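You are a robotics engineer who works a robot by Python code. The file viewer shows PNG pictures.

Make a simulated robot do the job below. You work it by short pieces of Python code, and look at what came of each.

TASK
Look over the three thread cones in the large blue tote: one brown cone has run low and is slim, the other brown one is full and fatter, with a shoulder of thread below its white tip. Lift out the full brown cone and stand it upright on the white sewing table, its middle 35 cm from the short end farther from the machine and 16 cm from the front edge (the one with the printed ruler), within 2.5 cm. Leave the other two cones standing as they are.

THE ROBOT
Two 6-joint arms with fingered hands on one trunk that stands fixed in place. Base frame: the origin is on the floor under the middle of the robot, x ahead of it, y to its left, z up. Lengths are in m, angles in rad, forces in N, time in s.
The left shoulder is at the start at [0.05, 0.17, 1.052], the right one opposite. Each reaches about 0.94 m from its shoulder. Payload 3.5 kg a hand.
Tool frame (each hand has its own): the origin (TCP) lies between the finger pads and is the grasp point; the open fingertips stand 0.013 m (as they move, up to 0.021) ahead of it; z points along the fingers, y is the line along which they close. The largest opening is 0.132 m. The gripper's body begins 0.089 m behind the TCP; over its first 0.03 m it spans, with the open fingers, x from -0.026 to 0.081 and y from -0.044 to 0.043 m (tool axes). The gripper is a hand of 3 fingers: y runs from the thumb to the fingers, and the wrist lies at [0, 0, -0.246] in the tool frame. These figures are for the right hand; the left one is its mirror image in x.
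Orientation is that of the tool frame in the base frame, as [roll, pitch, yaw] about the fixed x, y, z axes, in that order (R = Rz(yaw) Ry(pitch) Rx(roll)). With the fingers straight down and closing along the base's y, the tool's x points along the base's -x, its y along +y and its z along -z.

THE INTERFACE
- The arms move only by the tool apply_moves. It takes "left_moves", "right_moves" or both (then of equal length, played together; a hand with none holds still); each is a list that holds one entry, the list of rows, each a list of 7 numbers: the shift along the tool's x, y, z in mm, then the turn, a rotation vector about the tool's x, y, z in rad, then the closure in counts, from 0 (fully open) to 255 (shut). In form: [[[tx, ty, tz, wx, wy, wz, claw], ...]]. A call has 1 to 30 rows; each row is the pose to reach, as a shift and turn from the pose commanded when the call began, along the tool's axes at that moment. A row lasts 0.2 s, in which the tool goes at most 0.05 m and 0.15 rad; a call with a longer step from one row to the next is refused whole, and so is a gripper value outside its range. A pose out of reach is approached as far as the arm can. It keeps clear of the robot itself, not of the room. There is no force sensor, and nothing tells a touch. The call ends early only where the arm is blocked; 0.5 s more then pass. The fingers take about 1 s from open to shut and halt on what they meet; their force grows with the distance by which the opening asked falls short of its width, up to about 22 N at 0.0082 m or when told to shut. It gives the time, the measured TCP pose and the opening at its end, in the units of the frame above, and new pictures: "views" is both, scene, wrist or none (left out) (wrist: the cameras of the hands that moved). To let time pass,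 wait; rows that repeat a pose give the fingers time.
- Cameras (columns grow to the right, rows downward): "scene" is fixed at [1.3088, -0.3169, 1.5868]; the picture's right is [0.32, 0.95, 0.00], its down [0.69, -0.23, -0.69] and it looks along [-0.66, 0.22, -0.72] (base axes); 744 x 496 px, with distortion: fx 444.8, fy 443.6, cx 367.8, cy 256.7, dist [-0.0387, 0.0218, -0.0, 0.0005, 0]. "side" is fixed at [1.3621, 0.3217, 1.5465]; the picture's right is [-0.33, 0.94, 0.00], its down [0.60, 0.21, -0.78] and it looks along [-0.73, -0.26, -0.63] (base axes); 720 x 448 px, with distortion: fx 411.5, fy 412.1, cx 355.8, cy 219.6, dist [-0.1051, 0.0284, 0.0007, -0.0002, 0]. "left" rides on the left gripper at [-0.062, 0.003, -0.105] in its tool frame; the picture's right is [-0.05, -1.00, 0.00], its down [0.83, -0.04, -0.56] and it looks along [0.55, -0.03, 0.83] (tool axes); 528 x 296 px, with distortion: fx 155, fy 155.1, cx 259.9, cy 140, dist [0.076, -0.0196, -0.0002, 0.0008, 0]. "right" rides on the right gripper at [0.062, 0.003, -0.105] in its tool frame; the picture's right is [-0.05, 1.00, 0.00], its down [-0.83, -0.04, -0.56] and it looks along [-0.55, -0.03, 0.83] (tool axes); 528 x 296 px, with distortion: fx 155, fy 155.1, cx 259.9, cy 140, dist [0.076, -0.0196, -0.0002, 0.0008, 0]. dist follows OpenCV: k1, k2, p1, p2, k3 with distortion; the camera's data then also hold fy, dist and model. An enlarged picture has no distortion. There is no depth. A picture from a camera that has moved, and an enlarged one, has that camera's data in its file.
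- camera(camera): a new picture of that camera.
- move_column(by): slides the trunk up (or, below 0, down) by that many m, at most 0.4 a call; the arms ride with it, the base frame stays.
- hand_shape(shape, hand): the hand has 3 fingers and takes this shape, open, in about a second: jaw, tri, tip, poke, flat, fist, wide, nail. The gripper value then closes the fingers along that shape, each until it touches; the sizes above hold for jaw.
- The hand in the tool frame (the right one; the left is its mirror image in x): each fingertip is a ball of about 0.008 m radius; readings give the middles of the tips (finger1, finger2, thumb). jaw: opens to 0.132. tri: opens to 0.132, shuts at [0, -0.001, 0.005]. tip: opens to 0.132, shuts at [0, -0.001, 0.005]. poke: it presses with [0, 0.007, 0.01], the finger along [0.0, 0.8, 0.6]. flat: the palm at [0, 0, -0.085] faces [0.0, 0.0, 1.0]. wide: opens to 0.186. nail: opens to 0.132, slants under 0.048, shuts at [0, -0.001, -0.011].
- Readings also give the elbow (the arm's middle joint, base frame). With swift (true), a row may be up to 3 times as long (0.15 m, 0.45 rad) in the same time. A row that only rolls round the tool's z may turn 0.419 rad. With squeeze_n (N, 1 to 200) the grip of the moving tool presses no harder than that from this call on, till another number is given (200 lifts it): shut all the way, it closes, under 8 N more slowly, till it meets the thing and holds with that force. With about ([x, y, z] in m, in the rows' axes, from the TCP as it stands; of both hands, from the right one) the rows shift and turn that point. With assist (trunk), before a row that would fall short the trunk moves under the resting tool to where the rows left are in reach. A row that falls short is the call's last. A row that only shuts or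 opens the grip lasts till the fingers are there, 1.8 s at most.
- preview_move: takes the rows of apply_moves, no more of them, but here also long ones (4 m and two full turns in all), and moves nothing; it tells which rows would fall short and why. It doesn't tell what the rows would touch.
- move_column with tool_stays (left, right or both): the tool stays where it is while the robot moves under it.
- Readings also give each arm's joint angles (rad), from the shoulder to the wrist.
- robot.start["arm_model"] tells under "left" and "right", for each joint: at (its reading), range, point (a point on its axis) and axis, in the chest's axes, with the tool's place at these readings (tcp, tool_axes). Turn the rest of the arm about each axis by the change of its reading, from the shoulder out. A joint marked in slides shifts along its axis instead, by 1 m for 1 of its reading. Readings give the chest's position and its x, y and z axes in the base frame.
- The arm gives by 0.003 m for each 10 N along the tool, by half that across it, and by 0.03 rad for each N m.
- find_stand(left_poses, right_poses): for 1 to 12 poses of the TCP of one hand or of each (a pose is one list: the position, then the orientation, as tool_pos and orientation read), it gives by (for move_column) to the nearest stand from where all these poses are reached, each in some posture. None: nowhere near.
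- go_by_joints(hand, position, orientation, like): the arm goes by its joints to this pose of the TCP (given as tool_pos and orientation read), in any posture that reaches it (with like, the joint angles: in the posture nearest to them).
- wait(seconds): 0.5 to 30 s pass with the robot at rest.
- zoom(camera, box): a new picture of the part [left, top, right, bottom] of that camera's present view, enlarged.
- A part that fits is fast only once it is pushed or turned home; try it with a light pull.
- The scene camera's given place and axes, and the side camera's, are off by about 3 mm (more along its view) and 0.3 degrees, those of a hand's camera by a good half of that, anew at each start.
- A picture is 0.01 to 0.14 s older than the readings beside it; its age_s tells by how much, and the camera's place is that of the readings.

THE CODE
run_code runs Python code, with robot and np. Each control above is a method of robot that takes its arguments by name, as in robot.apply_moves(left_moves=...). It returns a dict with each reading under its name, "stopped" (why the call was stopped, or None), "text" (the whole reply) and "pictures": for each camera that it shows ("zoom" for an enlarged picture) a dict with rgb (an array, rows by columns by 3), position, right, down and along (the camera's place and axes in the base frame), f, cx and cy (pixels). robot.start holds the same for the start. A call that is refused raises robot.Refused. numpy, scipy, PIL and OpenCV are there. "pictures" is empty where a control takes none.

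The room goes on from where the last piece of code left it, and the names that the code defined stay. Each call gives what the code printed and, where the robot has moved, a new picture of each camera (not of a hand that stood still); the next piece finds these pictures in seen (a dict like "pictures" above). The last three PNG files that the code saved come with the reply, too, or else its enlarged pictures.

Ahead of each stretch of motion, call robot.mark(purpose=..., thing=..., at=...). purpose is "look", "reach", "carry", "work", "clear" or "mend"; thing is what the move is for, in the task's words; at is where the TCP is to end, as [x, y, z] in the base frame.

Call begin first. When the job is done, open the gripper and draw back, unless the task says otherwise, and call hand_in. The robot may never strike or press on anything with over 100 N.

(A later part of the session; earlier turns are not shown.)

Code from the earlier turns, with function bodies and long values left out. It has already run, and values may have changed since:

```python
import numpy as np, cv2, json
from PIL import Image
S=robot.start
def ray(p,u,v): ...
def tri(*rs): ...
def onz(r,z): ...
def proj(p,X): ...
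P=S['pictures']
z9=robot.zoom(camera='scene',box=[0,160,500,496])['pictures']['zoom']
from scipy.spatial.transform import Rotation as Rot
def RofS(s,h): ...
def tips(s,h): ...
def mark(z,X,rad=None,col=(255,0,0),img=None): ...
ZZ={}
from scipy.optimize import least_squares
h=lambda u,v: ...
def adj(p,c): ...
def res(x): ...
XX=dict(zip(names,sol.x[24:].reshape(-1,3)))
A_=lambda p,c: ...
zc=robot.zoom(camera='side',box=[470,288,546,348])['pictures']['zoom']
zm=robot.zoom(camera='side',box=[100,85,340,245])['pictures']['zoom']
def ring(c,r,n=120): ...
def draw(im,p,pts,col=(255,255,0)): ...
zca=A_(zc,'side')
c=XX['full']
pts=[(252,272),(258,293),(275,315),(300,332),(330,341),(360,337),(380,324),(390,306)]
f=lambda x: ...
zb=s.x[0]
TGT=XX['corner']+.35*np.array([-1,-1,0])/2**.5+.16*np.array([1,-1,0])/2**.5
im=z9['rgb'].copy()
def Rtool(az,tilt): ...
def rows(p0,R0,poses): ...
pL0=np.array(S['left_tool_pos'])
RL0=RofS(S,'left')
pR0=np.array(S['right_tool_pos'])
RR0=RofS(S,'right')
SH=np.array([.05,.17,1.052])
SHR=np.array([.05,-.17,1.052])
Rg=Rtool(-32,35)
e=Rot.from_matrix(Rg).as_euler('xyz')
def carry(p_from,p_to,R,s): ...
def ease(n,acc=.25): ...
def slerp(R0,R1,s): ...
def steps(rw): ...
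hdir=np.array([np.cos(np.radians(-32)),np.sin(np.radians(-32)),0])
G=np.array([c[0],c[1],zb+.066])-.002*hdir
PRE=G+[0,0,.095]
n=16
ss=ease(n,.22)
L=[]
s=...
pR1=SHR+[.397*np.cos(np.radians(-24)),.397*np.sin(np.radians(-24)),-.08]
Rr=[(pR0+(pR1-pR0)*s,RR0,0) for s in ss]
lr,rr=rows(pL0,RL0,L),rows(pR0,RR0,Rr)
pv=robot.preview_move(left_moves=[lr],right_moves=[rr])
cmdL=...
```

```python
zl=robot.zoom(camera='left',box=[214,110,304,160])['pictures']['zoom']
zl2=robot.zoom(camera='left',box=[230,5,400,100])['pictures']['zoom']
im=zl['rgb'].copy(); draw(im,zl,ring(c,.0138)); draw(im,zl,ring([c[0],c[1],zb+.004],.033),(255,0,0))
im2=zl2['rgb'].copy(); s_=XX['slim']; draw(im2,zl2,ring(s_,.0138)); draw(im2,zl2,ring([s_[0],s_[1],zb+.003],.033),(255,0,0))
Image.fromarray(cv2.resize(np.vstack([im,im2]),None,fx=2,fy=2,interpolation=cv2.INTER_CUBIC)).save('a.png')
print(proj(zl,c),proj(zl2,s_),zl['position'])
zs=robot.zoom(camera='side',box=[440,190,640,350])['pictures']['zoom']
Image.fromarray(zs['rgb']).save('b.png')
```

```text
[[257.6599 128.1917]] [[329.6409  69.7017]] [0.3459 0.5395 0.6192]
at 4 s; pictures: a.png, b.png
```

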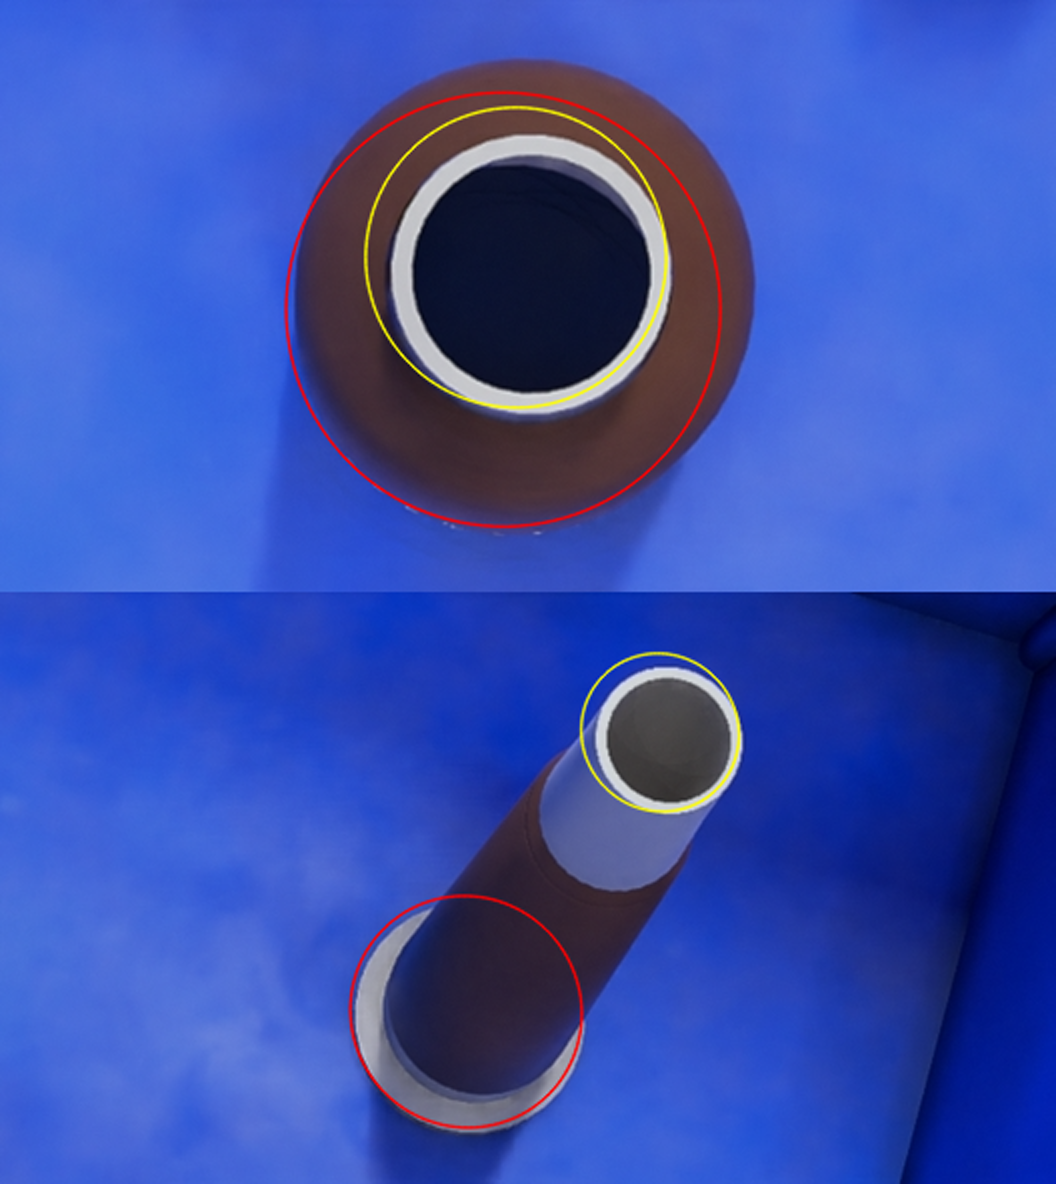

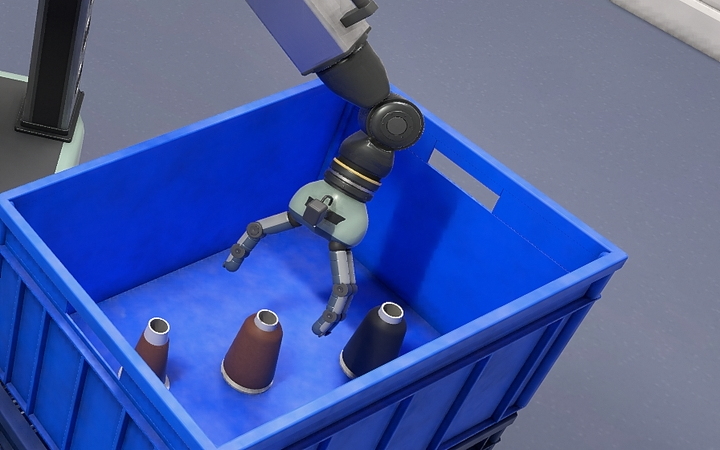

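```python
c2=onz(ray(zl,*h(530.5,274.5)),c[2]); print(c2)
G=np.array([c2[0],c2[1],zb+.066])-.002*hdir
L=[(cmdL[0]+(G-cmdL[0])*s,Rg,round(40+25*s)) for s in ease(5,.3)]+[(G,Rg,255)]
lr=rows(*cmdL,L); print(steps(lr))
robot.mark(purpose='reach',thing='full brown thread cone',at=[float(v) for v in G])
r2=robot.apply_moves(left_moves=[lr],squeeze_n=18,views='both'); print(r2['text'])
cmdL=(G.copy(),Rg.copy())
zg=robot.zoom(camera='side',box=[455,268,575,348])['pictures']['zoom']
```

```text
[0.3529 0.5307 0.4512]
(np.float64(25.915506076821615), np.float64(0.0))
time_s: 8.6
left_tool_pos: [0.3515, 0.5336, 0.405]
left_orientation: [-3.141, 0.607, 2.585]
left_finger_gap: 0.0444
left_shape: jaw
left_fingertips: [[-0.0119, 0.0278, 0.0051], [0.0125, 0.0285, 0.0052], [-0.0003, -0.0338, 0.0037]]
left_joint angles: [1.176, 0.819, 0.0, 0.23, 0.703, -1.054, -0.593]
left_elbow: [0.2059, 0.5412, 0.6738]
right_tool_pos: [0.4138, -0.3308, 0.9731]
right_orientation: [-3.141, 0.001, -3.142]
right_finger_gap: 0.1318
right_shape: jaw
right_fingertips: [[0.012, 0.0739, 0.0052], [-0.0116, 0.0739, 0.0053], [0.0001, -0.0752, 0.0039]]
right_joint angles: [0.419, 1.97, 0.0, 0.012, 0.0, -1.969, -1.991]
right_elbow: [0.33, -0.2952, 1.1812]
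left joints allow a turn about the tool's z of: [2.269, -3.491]
trunk travel left (down, up): [-0.537, 0.173]
chest position: [0.0001, -0.001, 1.0511]
chest axes: [[1.0, 0.0, 0.0003], [0.0, 1.0, -0.0003], [-0.0003, 0.0003, 1.0]]
at 9 s; pictures: scene, left, side, 037_zoom.png
```

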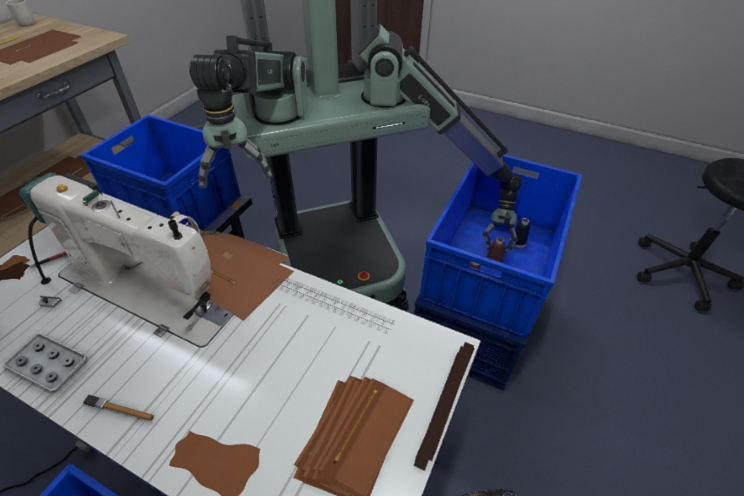

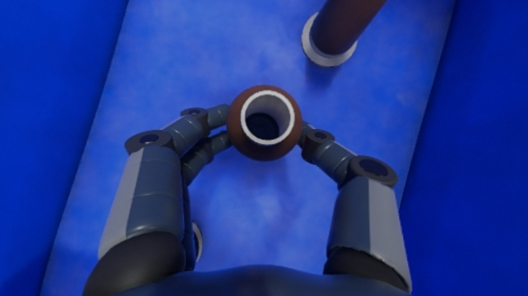

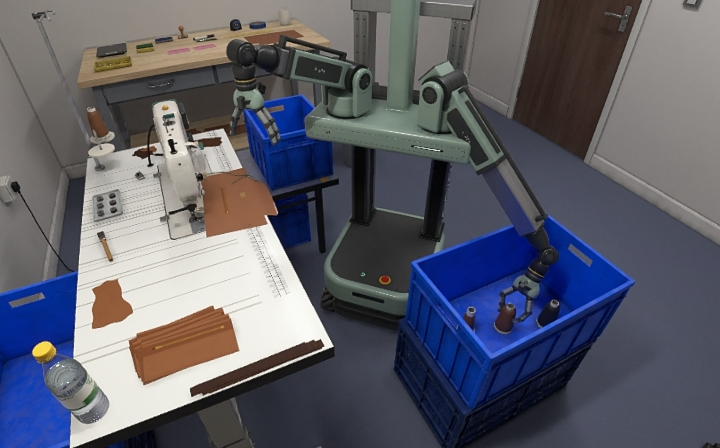

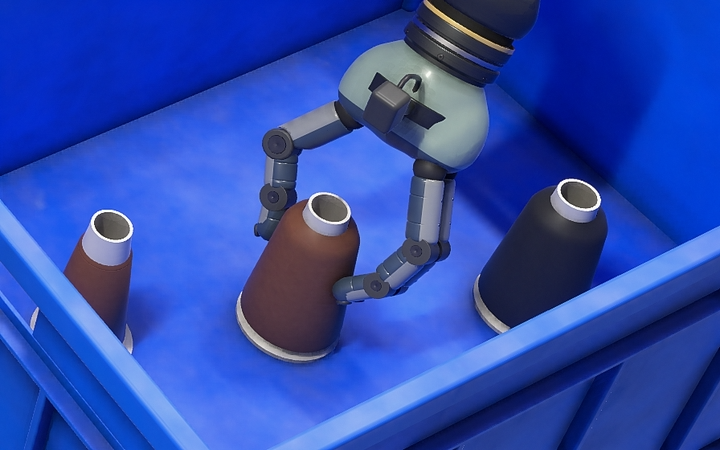

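```python
zh0=robot.zoom(camera='left',box=[190,80,340,164])['pictures']['zoom']
zc1=robot.zoom(camera='side',box=[470,288,546,348])['pictures']['zoom']
Image.fromarray(np.vstack([zc['rgb'],zc1['rgb']])).save('a.png')
im=zh0['rgb'].copy(); draw(im,zh0,ring(c2,.0128)); 
Image.fromarray(cv2.resize(im,None,fx=2,fy=2,interpolation=cv2.INTER_CUBIC)).save('b.png')
print(tips(r2,'left'), zh0['position'])
```

```text
[[0.377  0.5505 0.4076]
 [0.3604 0.5616 0.3936]
 [0.3356 0.5037 0.4021]] [0.3455 0.5418 0.526 ]
at 9 s; pictures: a.png, b.png
```

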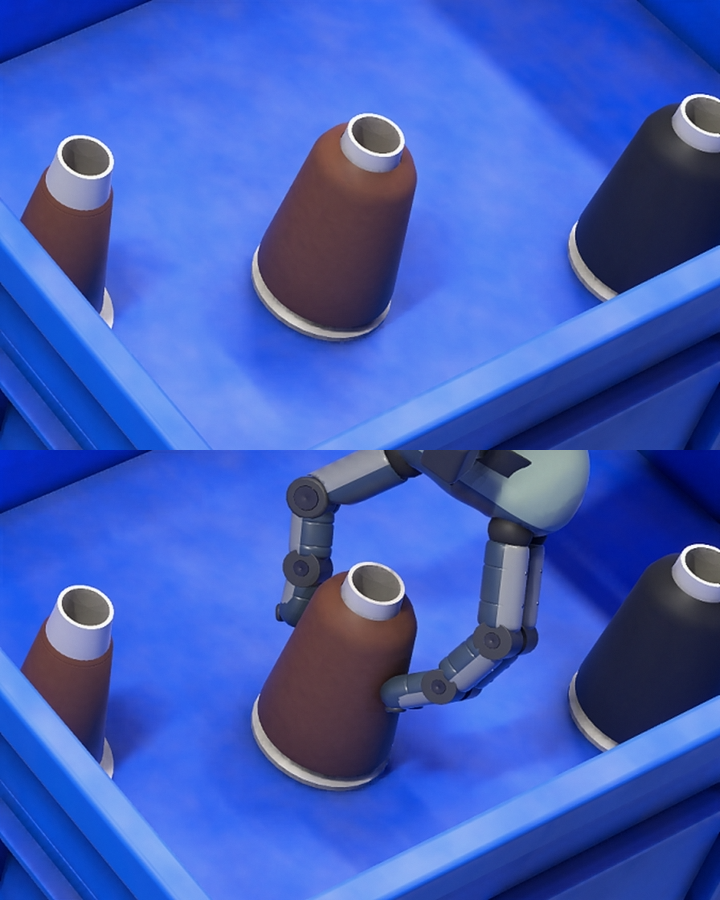

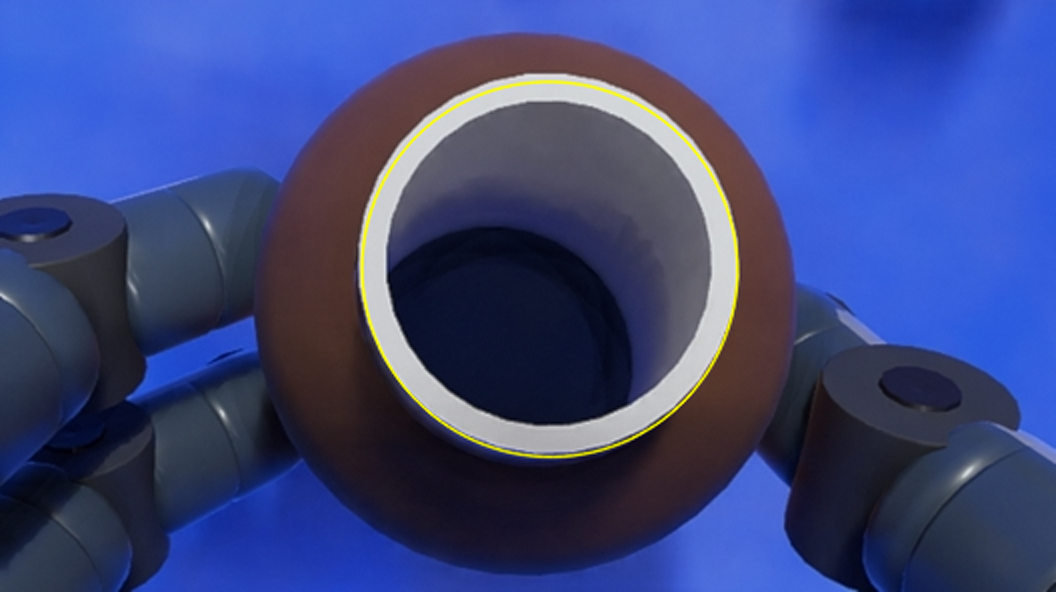

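```python
UP=G+[0,0,.19]
L=[(G+(UP-G)*s,Rg,255) for s in ease(7,.4)]
lr=rows(*cmdL,L); print(steps(lr))
robot.mark(purpose='carry',thing='full brown thread cone',at=[float(v) for v in TGT+[0,0,.068]])
r3=robot.apply_moves(left_moves=[lr],views='both'); print(r3['text'])
cmdL=(UP.copy(),Rg.copy())
zh1=robot.zoom(camera='left',box=[190,80,340,164])['pictures']['zoom']
q=proj(A_(P['side'],'side'),UP)[0]
zg=robot.zoom(camera='side',box=[int(q[0])-60,int(q[1])-42,int(q[0])+60,int(q[1])+33])['pictures']['zoom']
```

```text
(np.float64(45.08474576271182), np.float64(0.0))
time_s: 10.6
left_tool_pos: [0.3494, 0.5317, 0.5963]
left_orientation: [-3.141, 0.607, 2.585]
left_finger_gap: 0.003
left_shape: jaw
left_fingertips: [[-0.012, 0.0091, 0.0055], [0.0122, 0.0081, 0.0051], [-0.0003, -0.0109, 0.0045]]
left_joint angles: [1.176, 1.079, 0.0, 0.115, 0.632, -1.258, -0.417]
left_elbow: [0.1988, 0.5239, 0.846]
right_tool_pos: [0.4138, -0.3308, 0.9731]
right_orientation: [-3.141, 0.001, -3.142]
right_finger_gap: 0.1318
right_shape: jaw
right_fingertips: [[0.012, 0.0739, 0.0052], [-0.0116, 0.0739, 0.0053], [0.0001, -0.0752, 0.0039]]
right_joint angles: [0.419, 1.97, 0.0, 0.012, 0.0, -1.969, -1.991]
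right_elbow: [0.33, -0.2952, 1.1812]
left joints allow a turn about the tool's z of: [2.443, -3.316]
trunk travel left (down, up): [-0.537, 0.173]
chest position: [0.0001, -0.001, 1.0511]
chest axes: [[1.0, 0.0, 0.0003], [0.0, 1.0, -0.0003], [-0.0003, 0.0003, 1.0]]
at 11 s; pictures: scene, left, side, 042_zoom.png, 043_zoom.png
```

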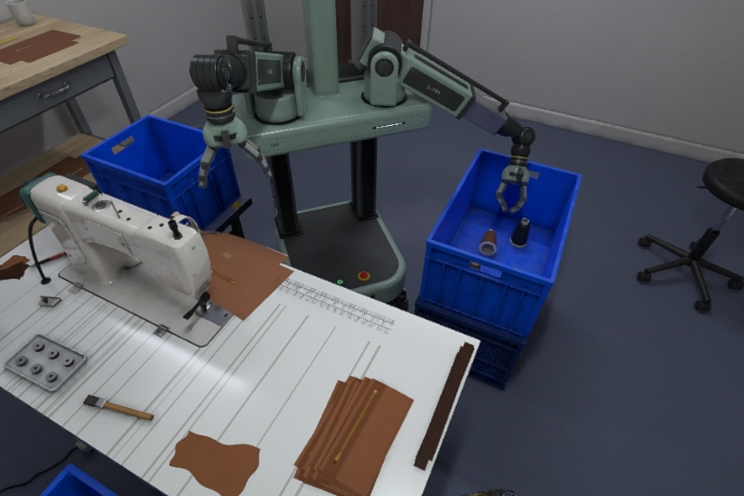

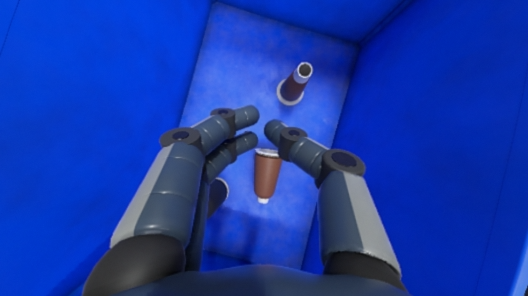

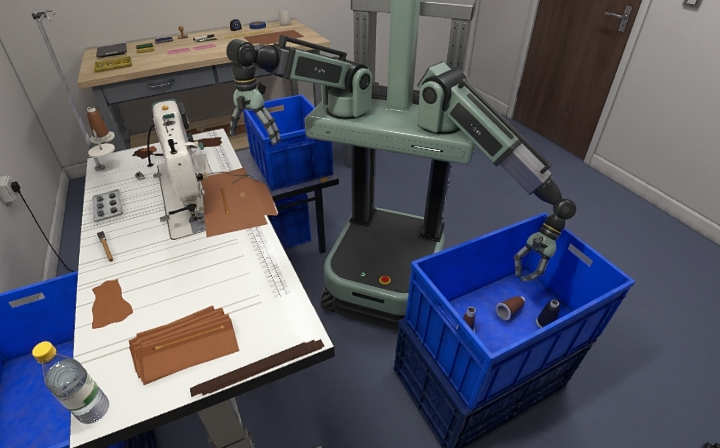

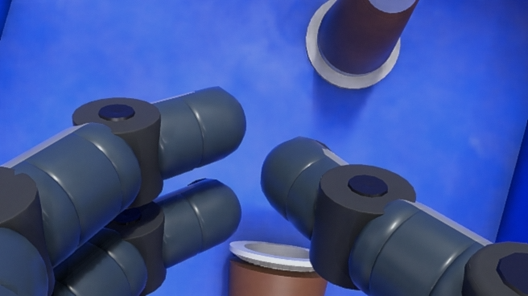

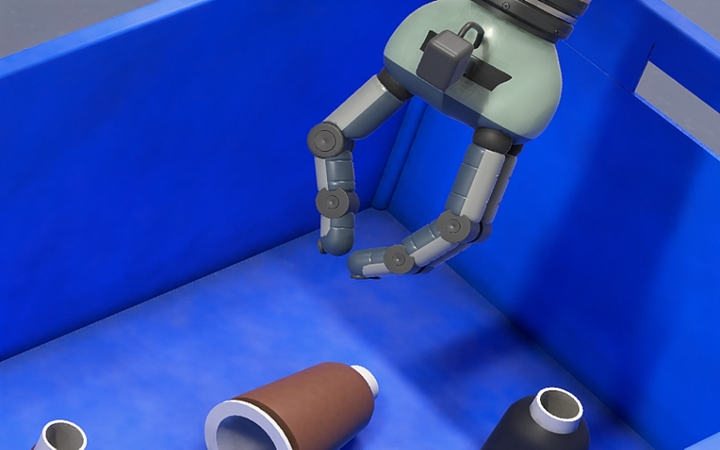

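```python
ya=robot.zoom(camera='side',box=[455,280,575,355])['pictures']['zoom']
yb=robot.zoom(camera='scene',box=[450,190,574,273])['pictures']['zoom']
yc=robot.zoom(camera='left',box=[200,138,336,214])['pictures']['zoom']
Image.fromarray(ya['rgb']).save('a.png');Image.fromarray(yb['rgb']).save('b.png')
Image.fromarray(cv2.resize(yc['rgb'],None,fx=2,fy=2,interpolation=cv2.INTER_CUBIC)).save('c.png')
print(proj(A_(ya,'side'),[XX['slim'],XX['black']]),proj(A_(yb,'scene'),XX['black']))
```

```text
[[ 97.2839 169.6316]
 [588.6231 138.0205]] [[450.8081 185.0221]]
at 11 s; pictures: a.png, b.png, c.png
```

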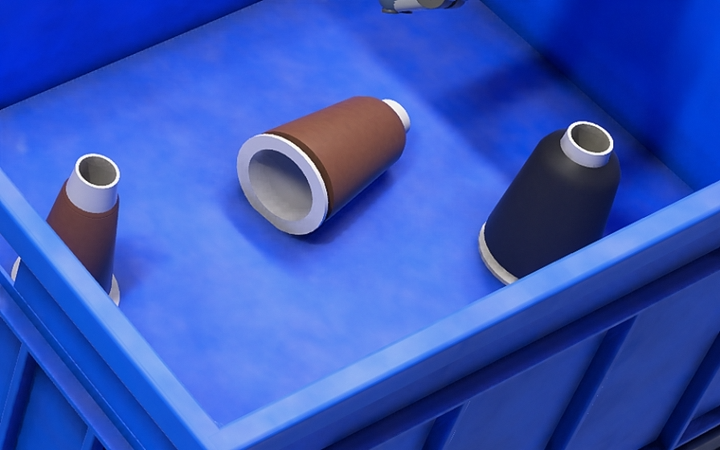

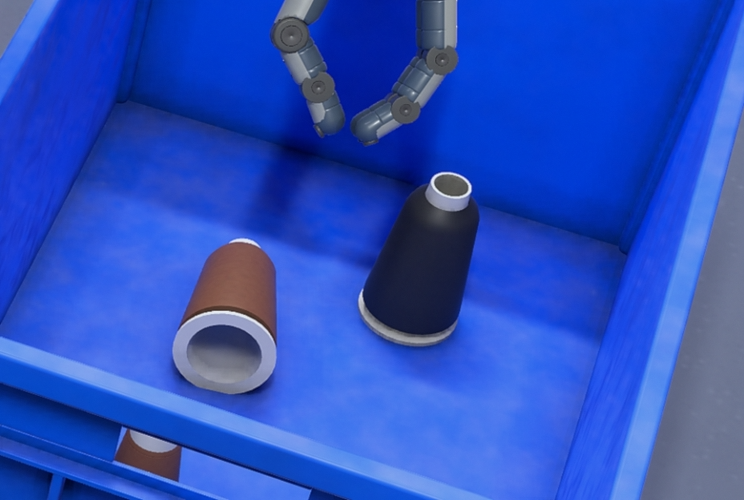

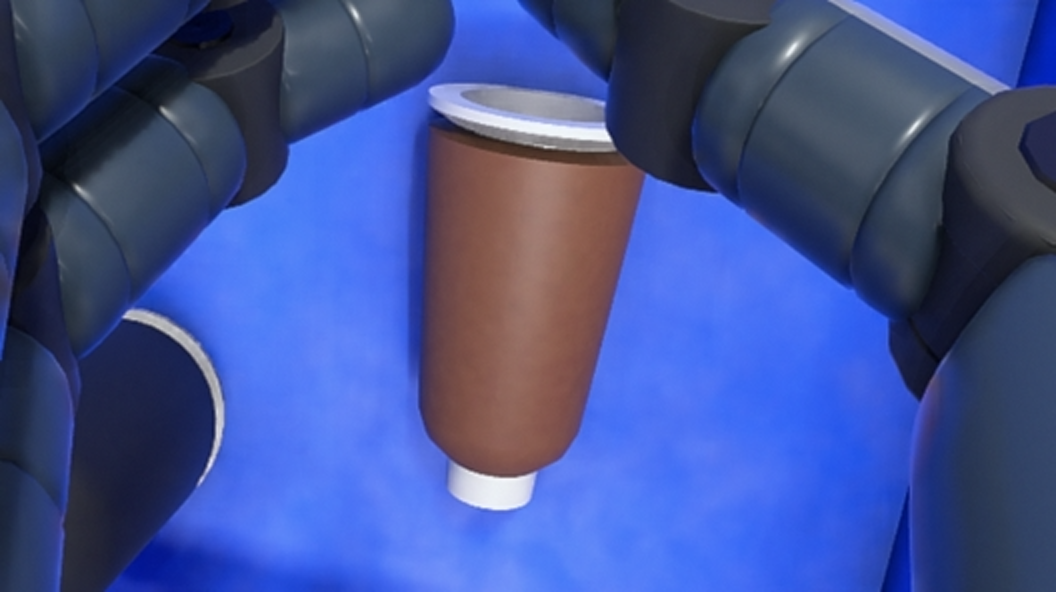

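```python
yaA,ybA=A_(ya,'side'),A_(yb,'scene')
B,e_=tri(ray(yaA,282,184.5),ray(ybA,225,352),ray(yc,*h(540,112))); print(B,e_)
# profile (height above base, radius)
prof=[(0,.0325),(.003,.0325),(.0125,.0315),(.092,.0238),(.098,.021),(.102,.0135),(.114,.0128)]
def cone_pts(B,a,prof=prof,n=90):
    a=a/np.linalg.norm(a); u=np.cross(a,[.3,.1,.9]);u/=np.linalg.norm(u);v=np.cross(a,u);t=np.linspace(0,2*np.pi,n)[:,None]
    return [B+a*hh+r*(np.cos(t)*u+np.sin(t)*v) for hh,r in prof]
def show(p,B,a,k=1):
    im=p['rgb'].copy()
    if k!=1:
        im=cv2.resize(im,None,fx=k,fy=k,interpolation=cv2.INTER_CUBIC); p=dict(p); p['f']*=k; p['cx']=(p['cx']+.5)*k-.5; p['cy']=(p['cy']+.5)*k-.5
    for r in cone_pts(B,a): draw(im,p,r)
    return im
o,d=ray(yc,*h(490,492))
ts=np.linspace(.2,.5,3001); Q=o+ts[:,None]*d
T,e_=tri(ray(yaA,396.5,115),ray(ybA,243,254),ray(yc,*h(490,492))); print(T,e_,np.linalg.norm(T-B))
a=(T-B)/np.linalg.norm(T-B); print(np.degrees(np.arctan2(a[1],a[0])),np.degrees(np.arcsin(a[2])))
Image.fromarray(show(yaA,B,a)).save('a.png');Image.fromarray(show(ybA,B,a)).save('b.png');Image.fromarray(show(yc,B,a,2)).save('c.png')
```

```text
[0.3106 0.5231 0.365 ] [0.0002, 0.0003, 0.0002]
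[0.2188 0.5916 0.3532] [0.0018, 0.0014, 0.0009] 0.11517196315194345
143.2890173513817 -5.875394967794155
at 11 s; pictures: a.png, b.png, c.png
```

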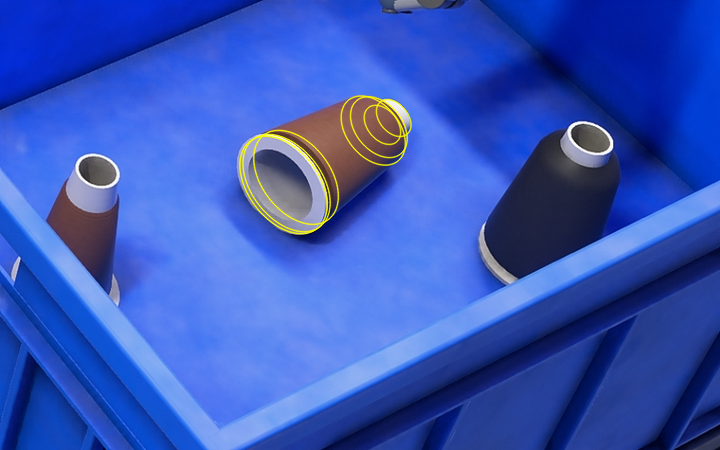

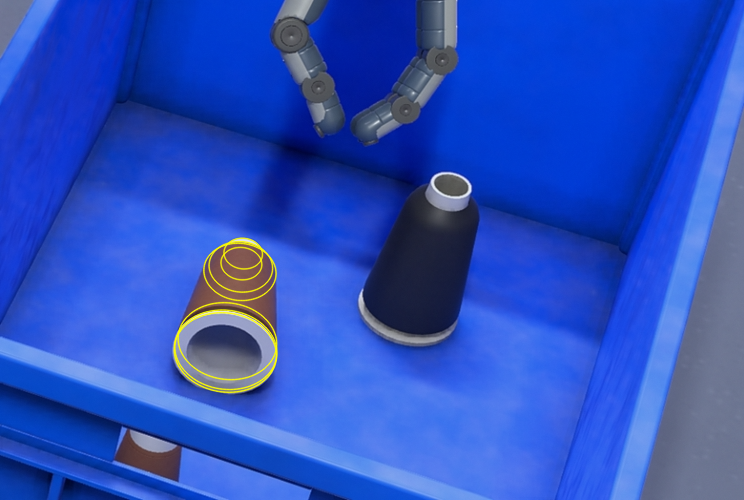

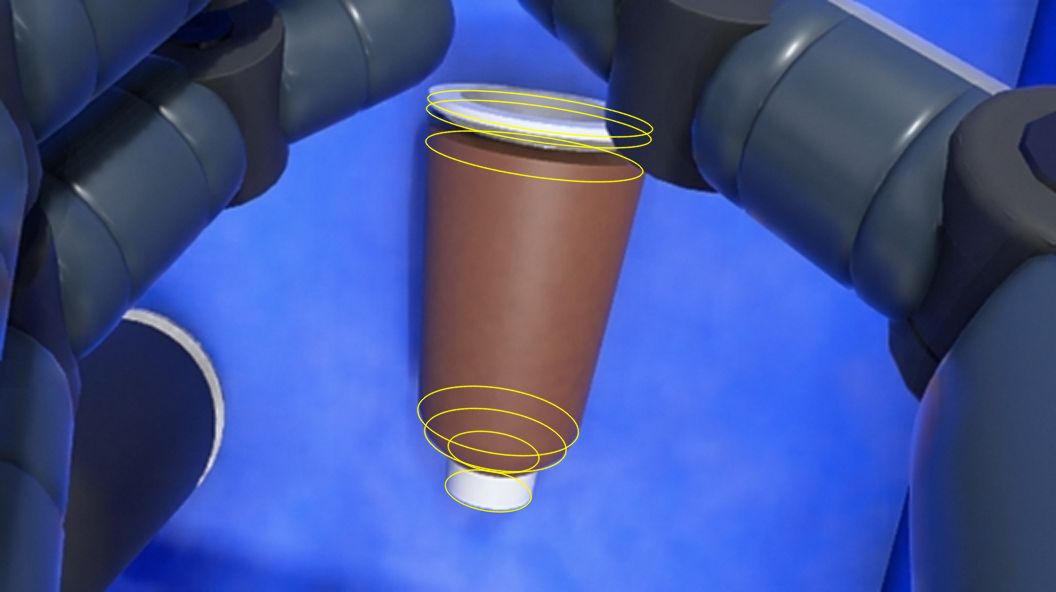

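```python
def intool(s,hd,r,x):
    Rm=RofS(s,hd); p=np.array(s[hd+'_tool_pos']); o=Rm.T@(r[0]-p); d=Rm.T@r[1]; return o+d*(x-o[0])/d[0]
zA=A_(zc1,'side')
for n,q,x in [('f DIP',(439,237),-.022),('f PIP',(493,191),-.023),('f base',(510,78),-.012),('f tip',(392,244),-.012),('t DIP',(302,118),-.011),('t PIP',(305,47),-.012),('t tip',(290,160),0)]:
    print(n,intool(r2,'left',ray(zA,*q),x))
zA=A_(zg,'side')
for n,q,x in [('f DIP',(399,260),-.022),('f PIP',(452,226),-.023),('f base',(490,140),-.012),('f tip',(362,263),-.012),('f nail',(353,276),-.012),('t DIP',(335,202),-.011),('t PIP',(326,139),-.012),('t tip',(339,242),0),('t nail',(322,250),0)]:
    print('shut',n,intool(r3,'left',ray(zA,*q),x))
X,e_=tri(ray(A_(ZZ['scR'],'scene'),392,160),ray(A_(ZZ['siR'],'side'),274,98)); print('box on right hand',RofS(S,'right').T@(X-S['right_tool_pos']),e_)
X,e_=tri(ray(A_(ZZ['scR'],'scene'),392,78),ray(A_(ZZ['siR'],'side'),270,27)); print('box on right hand',RofS(S,'right').T@(X-S['right_tool_pos']),e_)
u1=robot.zoom(camera='side',box=[215,30,335,150])['pictures']['zoom']
u2=robot.zoom(camera='scene',box=[470,110,570,220])['pictures']['zoom']
u3=robot.zoom(camera='scene',box=[160,45,300,195])['pictures']['zoom']
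```

```text
f DIP [-0.022   0.0463 -0.0118]
f PIP [-0.023   0.0547 -0.0448]
f base [-0.012   0.0315 -0.0907]
f tip [-0.012   0.0289  0.0072]
t DIP [-0.011  -0.0366 -0.0165]
t PIP [-0.012  -0.0531 -0.0463]
t tip [ 0.     -0.0336  0.007 ]
shut f DIP [-0.022   0.0279 -0.0089]
shut f PIP [-0.023   0.041  -0.0398]
shut f base [-0.012   0.0305 -0.088 ]
shut f tip [-0.012   0.0103  0.0053]
shut f nail [-0.012   0.01    0.0141]
shut t DIP [-0.011  -0.0196 -0.0147]
shut t PIP [-0.012  -0.0417 -0.0419]
shut t tip [ 0.     -0.0092  0.0047]
shut t nail [ 0.     -0.0145  0.0137]
box on right hand [-0.0445 -0.0008 -0.104 ] [0.0007, 0.0007]
box on right hand [-0.0428  0.     -0.1335] [0.0006, 0.0006]
at 11 s; pictures: 048_zoom.png, 049_zoom.png, 050_zoom.png
```

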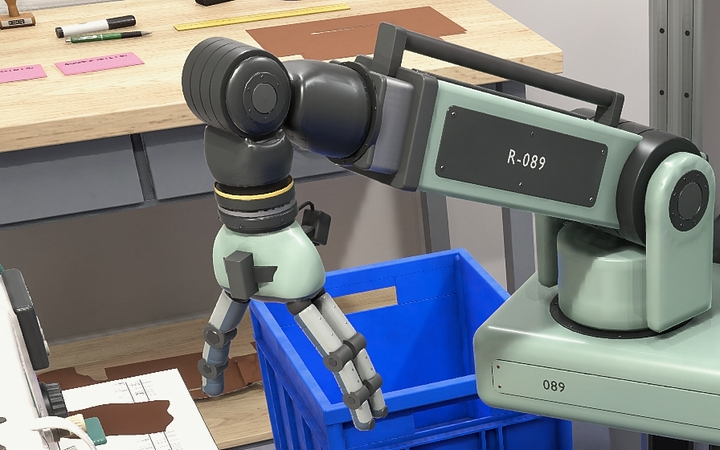

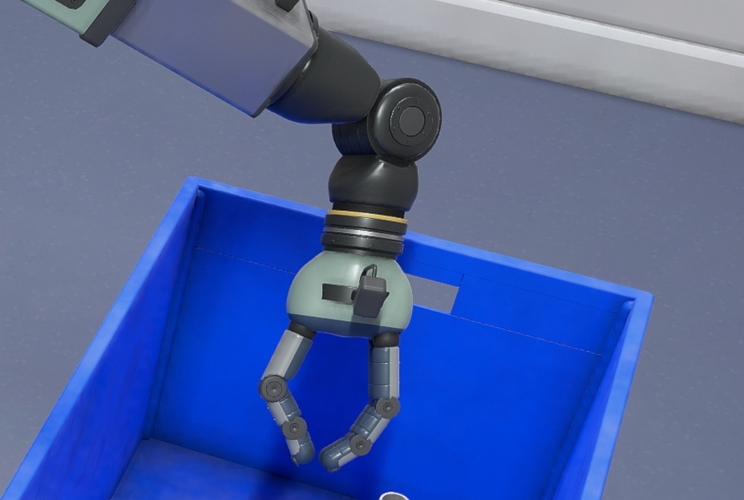

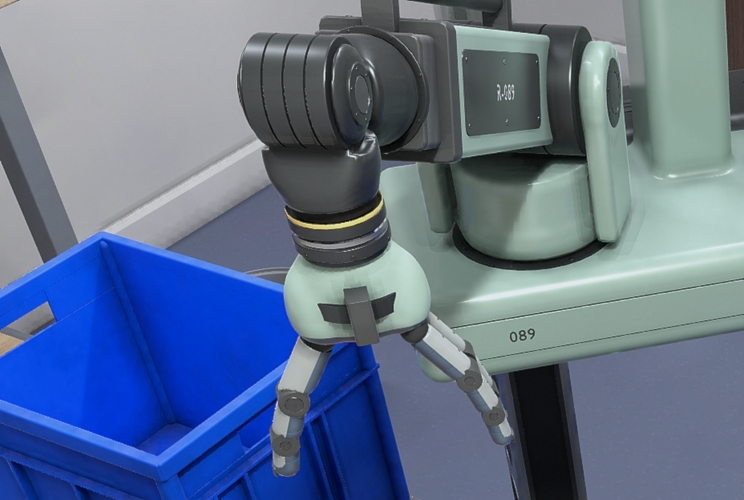

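```python
def ik(p,R,sh=SH):
    z=R[:,2]; w=p-.246*z; d=w-sh; L=np.linalg.norm(d); d=d/L
    j1=np.arctan2(d[1],d[0]); j2=np.pi/2+np.arcsin(d[2])
    ax=np.array([np.sin(j1),-np.cos(j1),0]); dn=np.cross(d,ax)
    j5=-np.arccos(z@d); b=z-(z@d)*d; b/=np.linalg.norm(b)
    j4=np.arctan2(np.cross(dn,b)@(-d),dn@b)
    a5=Rot.from_rotvec(-d*j4).apply(ax)
    j6=np.arctan2(np.cross(a5,-R[:,0])@(-z),a5@(-R[:,0]))
    return np.array([j1,j2,L-.42,j4,j5,j6]),w
print(ik(UP,Rg)[0],r3['left_joint angles'])
azc=np.degrees(np.arctan2(a[1],a[0])); elc=np.degrees(np.arcsin(a[2]))
HG=.058; TH=82
RB=Rtool(azc,-(90-elc-TH)); C0=B+a*HG; G2=C0-.001*RB[:,2]
print(G2,ik(G2,RB), np.degrees(np.arccos(-a@RB[:,2])))
print(ik(TGT+[0,0,HG],Rtool(-58,TH)))
# rim of the near wall, from enlarged views
va=robot.zoom(camera='side',box=[500,190,620,265])['pictures']['zoom']
vb=robot.zoom(camera='scene',box=[410,135,540,260])['pictures']['zoom']
vc=robot.zoom(camera='side',box=[395,235,475,285])['pictures']['zoom']
```

```text
[ 1.1767  1.0723  0.1183  0.6373 -1.2564 -0.4249] [1.176, 1.079, 0.0, 0.115, 0.632, -1.258, -0.417]
[0.2642 0.5577 0.36  ] (array([ 1.195 ,  0.7871,  0.2219,  0.3062, -0.8752,  2.6691]), array([0.2169, 0.593 , 0.5988])) 82.00000000000001
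(array([-0.3795,  1.2363,  0.2213,  1.7904, -0.6436, -0.3738]), array([ 0.6127, -0.0544,  0.8415]))
at 11 s; pictures: 051_zoom.png, 052_zoom.png, 053_zoom.png
```

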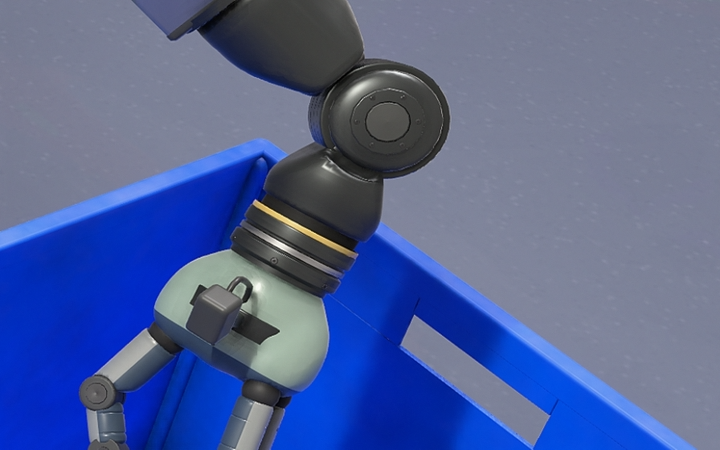

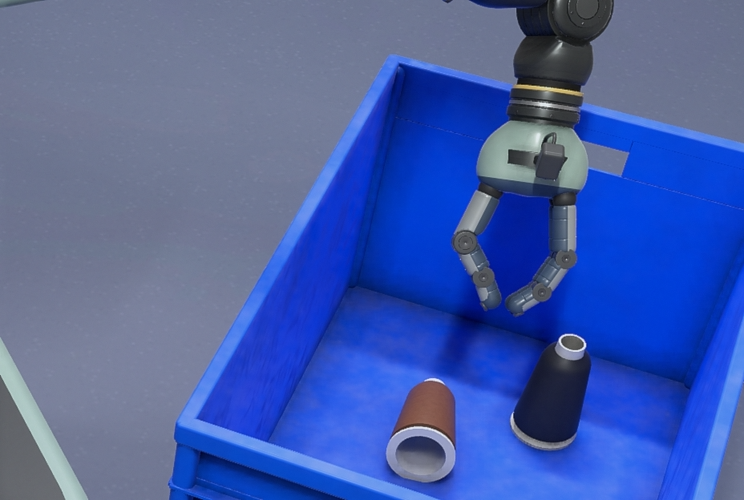

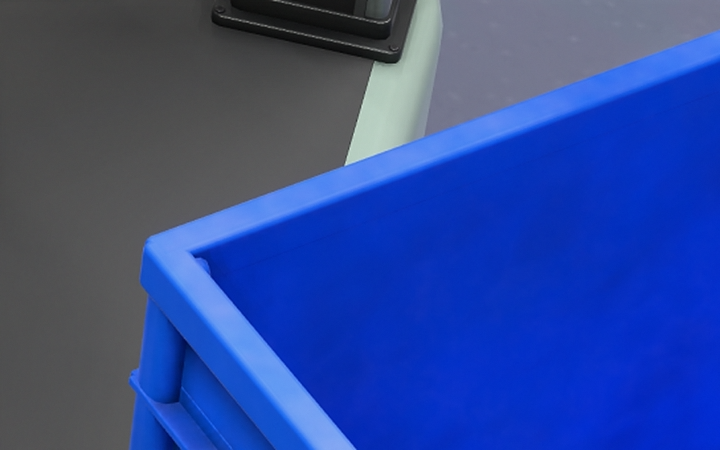

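```python
Ai,e1=tri(ray(A_(vc,'side'),190,250),ray(A_(vb,'scene'),195,419)); Bi,e2=tri(ray(A_(va,'side'),262,152),ray(A_(vb,'scene'),398,63)); print(Ai,e1,Bi,e2)
rim=Ai+(Bi-Ai)*np.linspace(0,1,600)[:,None]
def clear(p,R):
    w=p-.246*R[:,2]; d=(SH-w)/np.linalg.norm(SH-w); t=(rim-w)@d; dist=np.linalg.norm(rim-w-t[:,None]*d,axis=1); i=dist.argmin(); return dist[i],t[i]
print('before',clear(G,Rg),'now',clear(G2,RB))
PRE2=G2-.075*RB[:,2]
n=26; ss=ease(n,.15); tB=-(90-elc-TH)
L=[]
for s in ss:
    u=s*s*(3-2*s)
    R_=Rtool(-32+(azc+32)*s,35+(tB-35)*min(1,s*1.15))
    p=UP+(PRE2-UP)*np.array([u,u,s**2])
    L.append((p,R_,round(255+(60-255)*min(1,s*2))))
lr=rows(*cmdL,L); print(steps(lr))
for p,R_,g in L[::3]+[L[-1]]: print(p,*ik(p,R_),np.round(clear(p,R_),3))
print(robot.preview_move(left_moves=[lr])['text'])
```

```text
[0.4245 0.1996 0.617 ] [0.0006, 0.0006] [0.0224 0.6021 0.6169] [0.0005, 0.0005]
before (np.float64(0.0995017974998914), np.float64(0.11904395702272579)) now (np.float64(0.08425098851603924), np.float64(0.10636814649872425))
(np.float64(13.170148609822078), np.float64(0.15619980831207791))
[0.3512 0.5318 0.5931] [ 1.1752  1.0712  0.1156  0.6367 -1.2432 -0.4095] [0.2312 0.6038 0.7954] [0.229 0.04 ]
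[0.3487 0.5327 0.5917] [ 1.1417  1.055   0.0804  0.6001 -1.0535 -0.1487] [0.2311 0.5658 0.8052] [0.224 0.007]
[0.3377 0.5367 0.5847] [ 1.065   1.0361  0.0499  0.4161 -0.8401  0.3969] [0.2459 0.5237 0.8126] [ 0.22  -0.016]
[0.3206 0.5428 0.5718] [ 1.0006  1.0313  0.0512  0.1499 -0.8072  1.0345] [0.2682 0.5103 0.81  ] [ 0.222 -0.008]
[0.3005 0.5501 0.553 ] [ 0.9894  1.0315  0.0761  0.0028 -0.9112  1.551 ] [0.2838 0.5257 0.7972] [0.222 0.018]
[0.2803 0.5574 0.5283] [ 1.0368  1.0215  0.1119  0.0051 -1.0335  1.9178] [0.2809 0.5605 0.7743] [0.215 0.047]
[0.2632 0.5636 0.4977] [ 1.1244  0.9912  0.1477  0.102  -1.1073  2.1971] [0.255  0.5984 0.7411] [0.194 0.065]
[0.2522 0.5676 0.4612] [ 1.2122  0.933   0.1711  0.2321 -1.0761  2.4503] [0.2167 0.6147 0.7   ] [0.157 0.065]
[0.2497 0.5685 0.4347] [ 1.2321  0.8831  0.1763  0.2779 -0.9788  2.655 ] [0.2031 0.6046 0.6735] [0.129 0.061]
[0.2497 0.5685 0.4328] [ 1.2328  0.8796  0.1767  0.2808 -0.9719  2.6691] [0.2024 0.6037 0.6717] [0.127 0.061]
every row is in reach
left fingertips at the last pose, as now bent (base frame): [[0.236, 0.569, 0.426], [0.255, 0.555, 0.432], [0.257, 0.577, 0.43]]
at 11 s; pictures: scene, side
```

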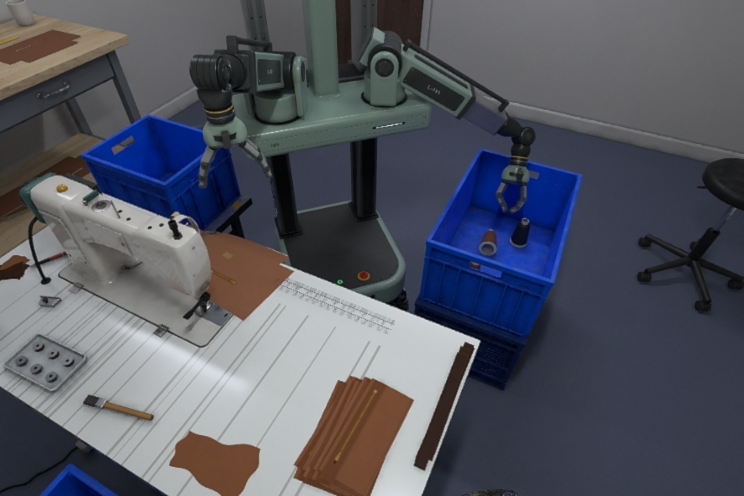

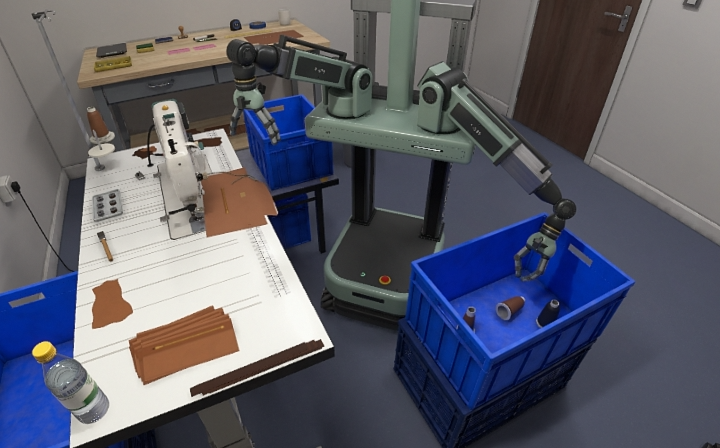

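```python
ss=ease(25,.14); L=[]
for s in ss:
    u=s*s*(3-2*s)
    L.append((UP+(PRE2-UP)*np.array([u,u,s**1.6]),slerp(Rg,RB,s),round(255+(60-255)*min(1,s*2))))
lr=rows(*cmdL,L); print(steps(lr))
J=np.array([ik(p,R_)[0] for p,R_,g in L]); print(J[::4], min(clear(p,R_)[0] for p,R_,g in L))
pv=robot.preview_move(left_moves=[lr]); print(pv['text'])
if 'every row is in reach' in pv['text'] and steps(lr)[1]<.15 and np.abs(np.diff(J[:,5])).max()<.3 and J[12,5]>0:
    robot.mark(purpose='mend',thing='full brown thread cone',at=[float(v) for v in G2])
    r4=robot.apply_moves(left_moves=[lr],views='both'); print(r4['text'])
    cmdL=(PRE2.copy(),RB.copy())
    yd=robot.zoom(camera='left',box=[150,60,370,184])['pictures']['zoom']
    Image.fromarray(show(yd,B,a,2)).save('a.png')
```

```text
(np.float64(11.512393083771308), np.float64(0.14216676667585834))
[[ 1.1769  1.0714  0.1175  0.6386 -1.2523 -0.406 ]
 [ 1.1858  1.0451  0.1025  0.6521 -1.1548  0.0064]
 [ 1.2041  1.0044  0.0914  0.6198 -1.0349  0.5437]
 [ 1.2218  0.9653  0.0941  0.5336 -0.9478  1.1168]
 [ 1.2337  0.931   0.1137  0.4162 -0.9156  1.7226]
 [ 1.2368  0.8989  0.1499  0.3144 -0.9404  2.331 ]
 [ 1.2328  0.8796  0.1767  0.2808 -0.9719  2.6691]] 0.12723907140267443
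every row is in reach
left fingertips at the last pose, as now bent (base frame): [[0.236, 0.569, 0.426], [0.255, 0.555, 0.432], [0.257, 0.577, 0.43]]
time_s: 16.0
left_tool_pos: [0.2484, 0.5691, 0.4344]
left_orientation: [3.14, -0.238, -0.637]
left_finger_gap: 0.1003
left_shape: jaw
left_fingertips: [[-0.0125, 0.059, 0.0063], [0.0124, 0.0584, 0.0048], [0.0002, -0.0586, 0.0041]]
left_joint angles: [1.232, 0.883, 0.0, 0.175, 0.276, -0.976, 2.676]
left_elbow: [0.1804, 0.5301, 0.7403]
right_tool_pos: [0.4137, -0.3308, 0.9731]
right_orientation: [-3.141, 0.001, -3.142]
right_finger_gap: 0.1318
right_shape: jaw
right_fingertips: [[0.012, 0.0739, 0.0052], [-0.0116, 0.0739, 0.0053], [0.0001, -0.0752, 0.0039]]
right_joint angles: [0.419, 1.969, 0.0, 0.012, 0.0, -1.969, -1.991]
right_elbow: [0.33, -0.2952, 1.1812]
left joints allow a turn about the tool's z of: [5.585, -0.349]
trunk travel left (down, up): [-0.537, 0.173]
chest position: [-0.0, -0.001, 1.0511]
chest axes: [[1.0, 0.0, 0.0003], [0.0, 1.0, -0.0003], [-0.0003, 0.0003, 1.0]]
at 16 s; pictures: scene, left, side, a.png
```

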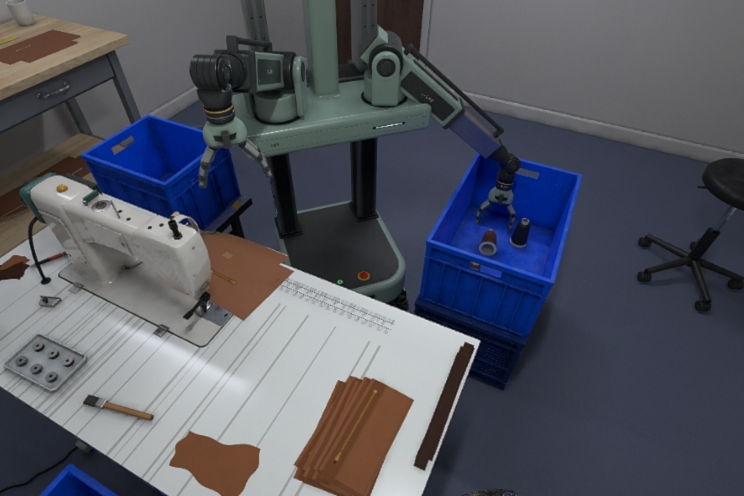

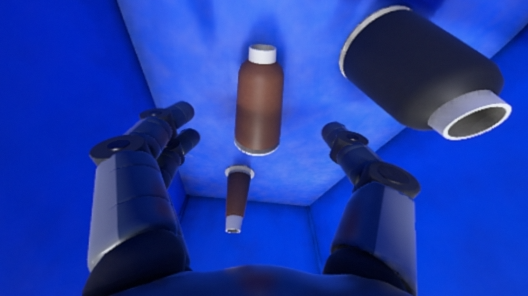

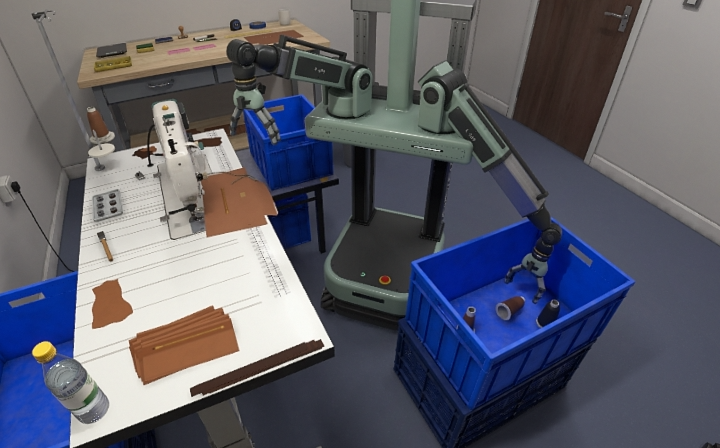

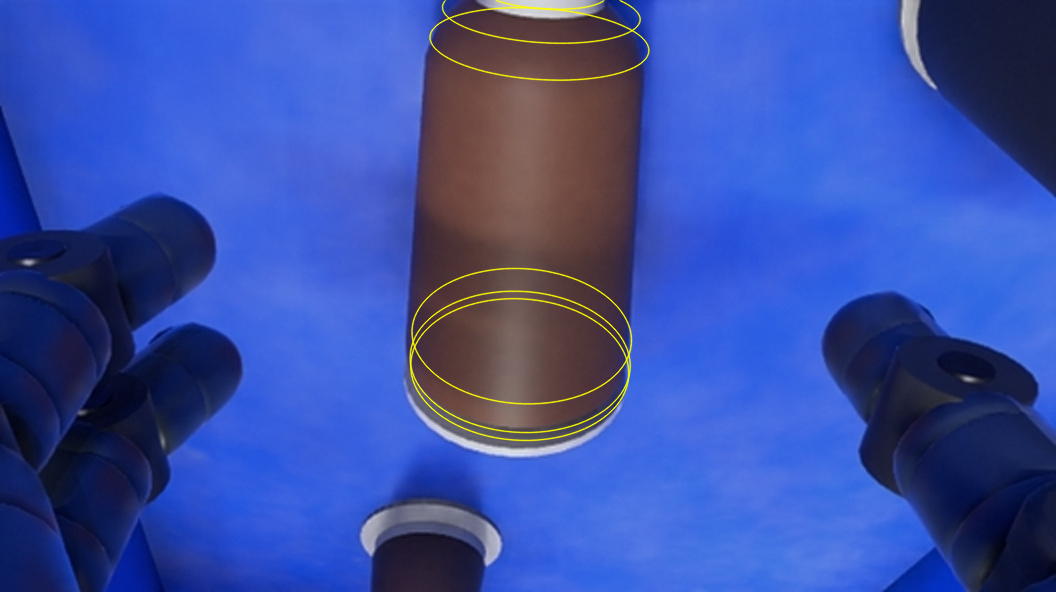

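```python
ye=robot.zoom(camera='left',box=[205,35,315,97])['pictures']['zoom']
yf=robot.zoom(camera='left',box=[203,105,313,167])['pictures']['zoom']
Image.fromarray(np.vstack([show(ye,B,a,2),show(yf,B,a,2)])).save('a.png')
yg=robot.zoom(camera='side',box=[475,280,547,325])['pictures']['zoom']
Image.fromarray(show(A_(yg,'side'),B,a,2)).save('b.png')
```

```text
at 16 s; pictures: a.png, b.png
```

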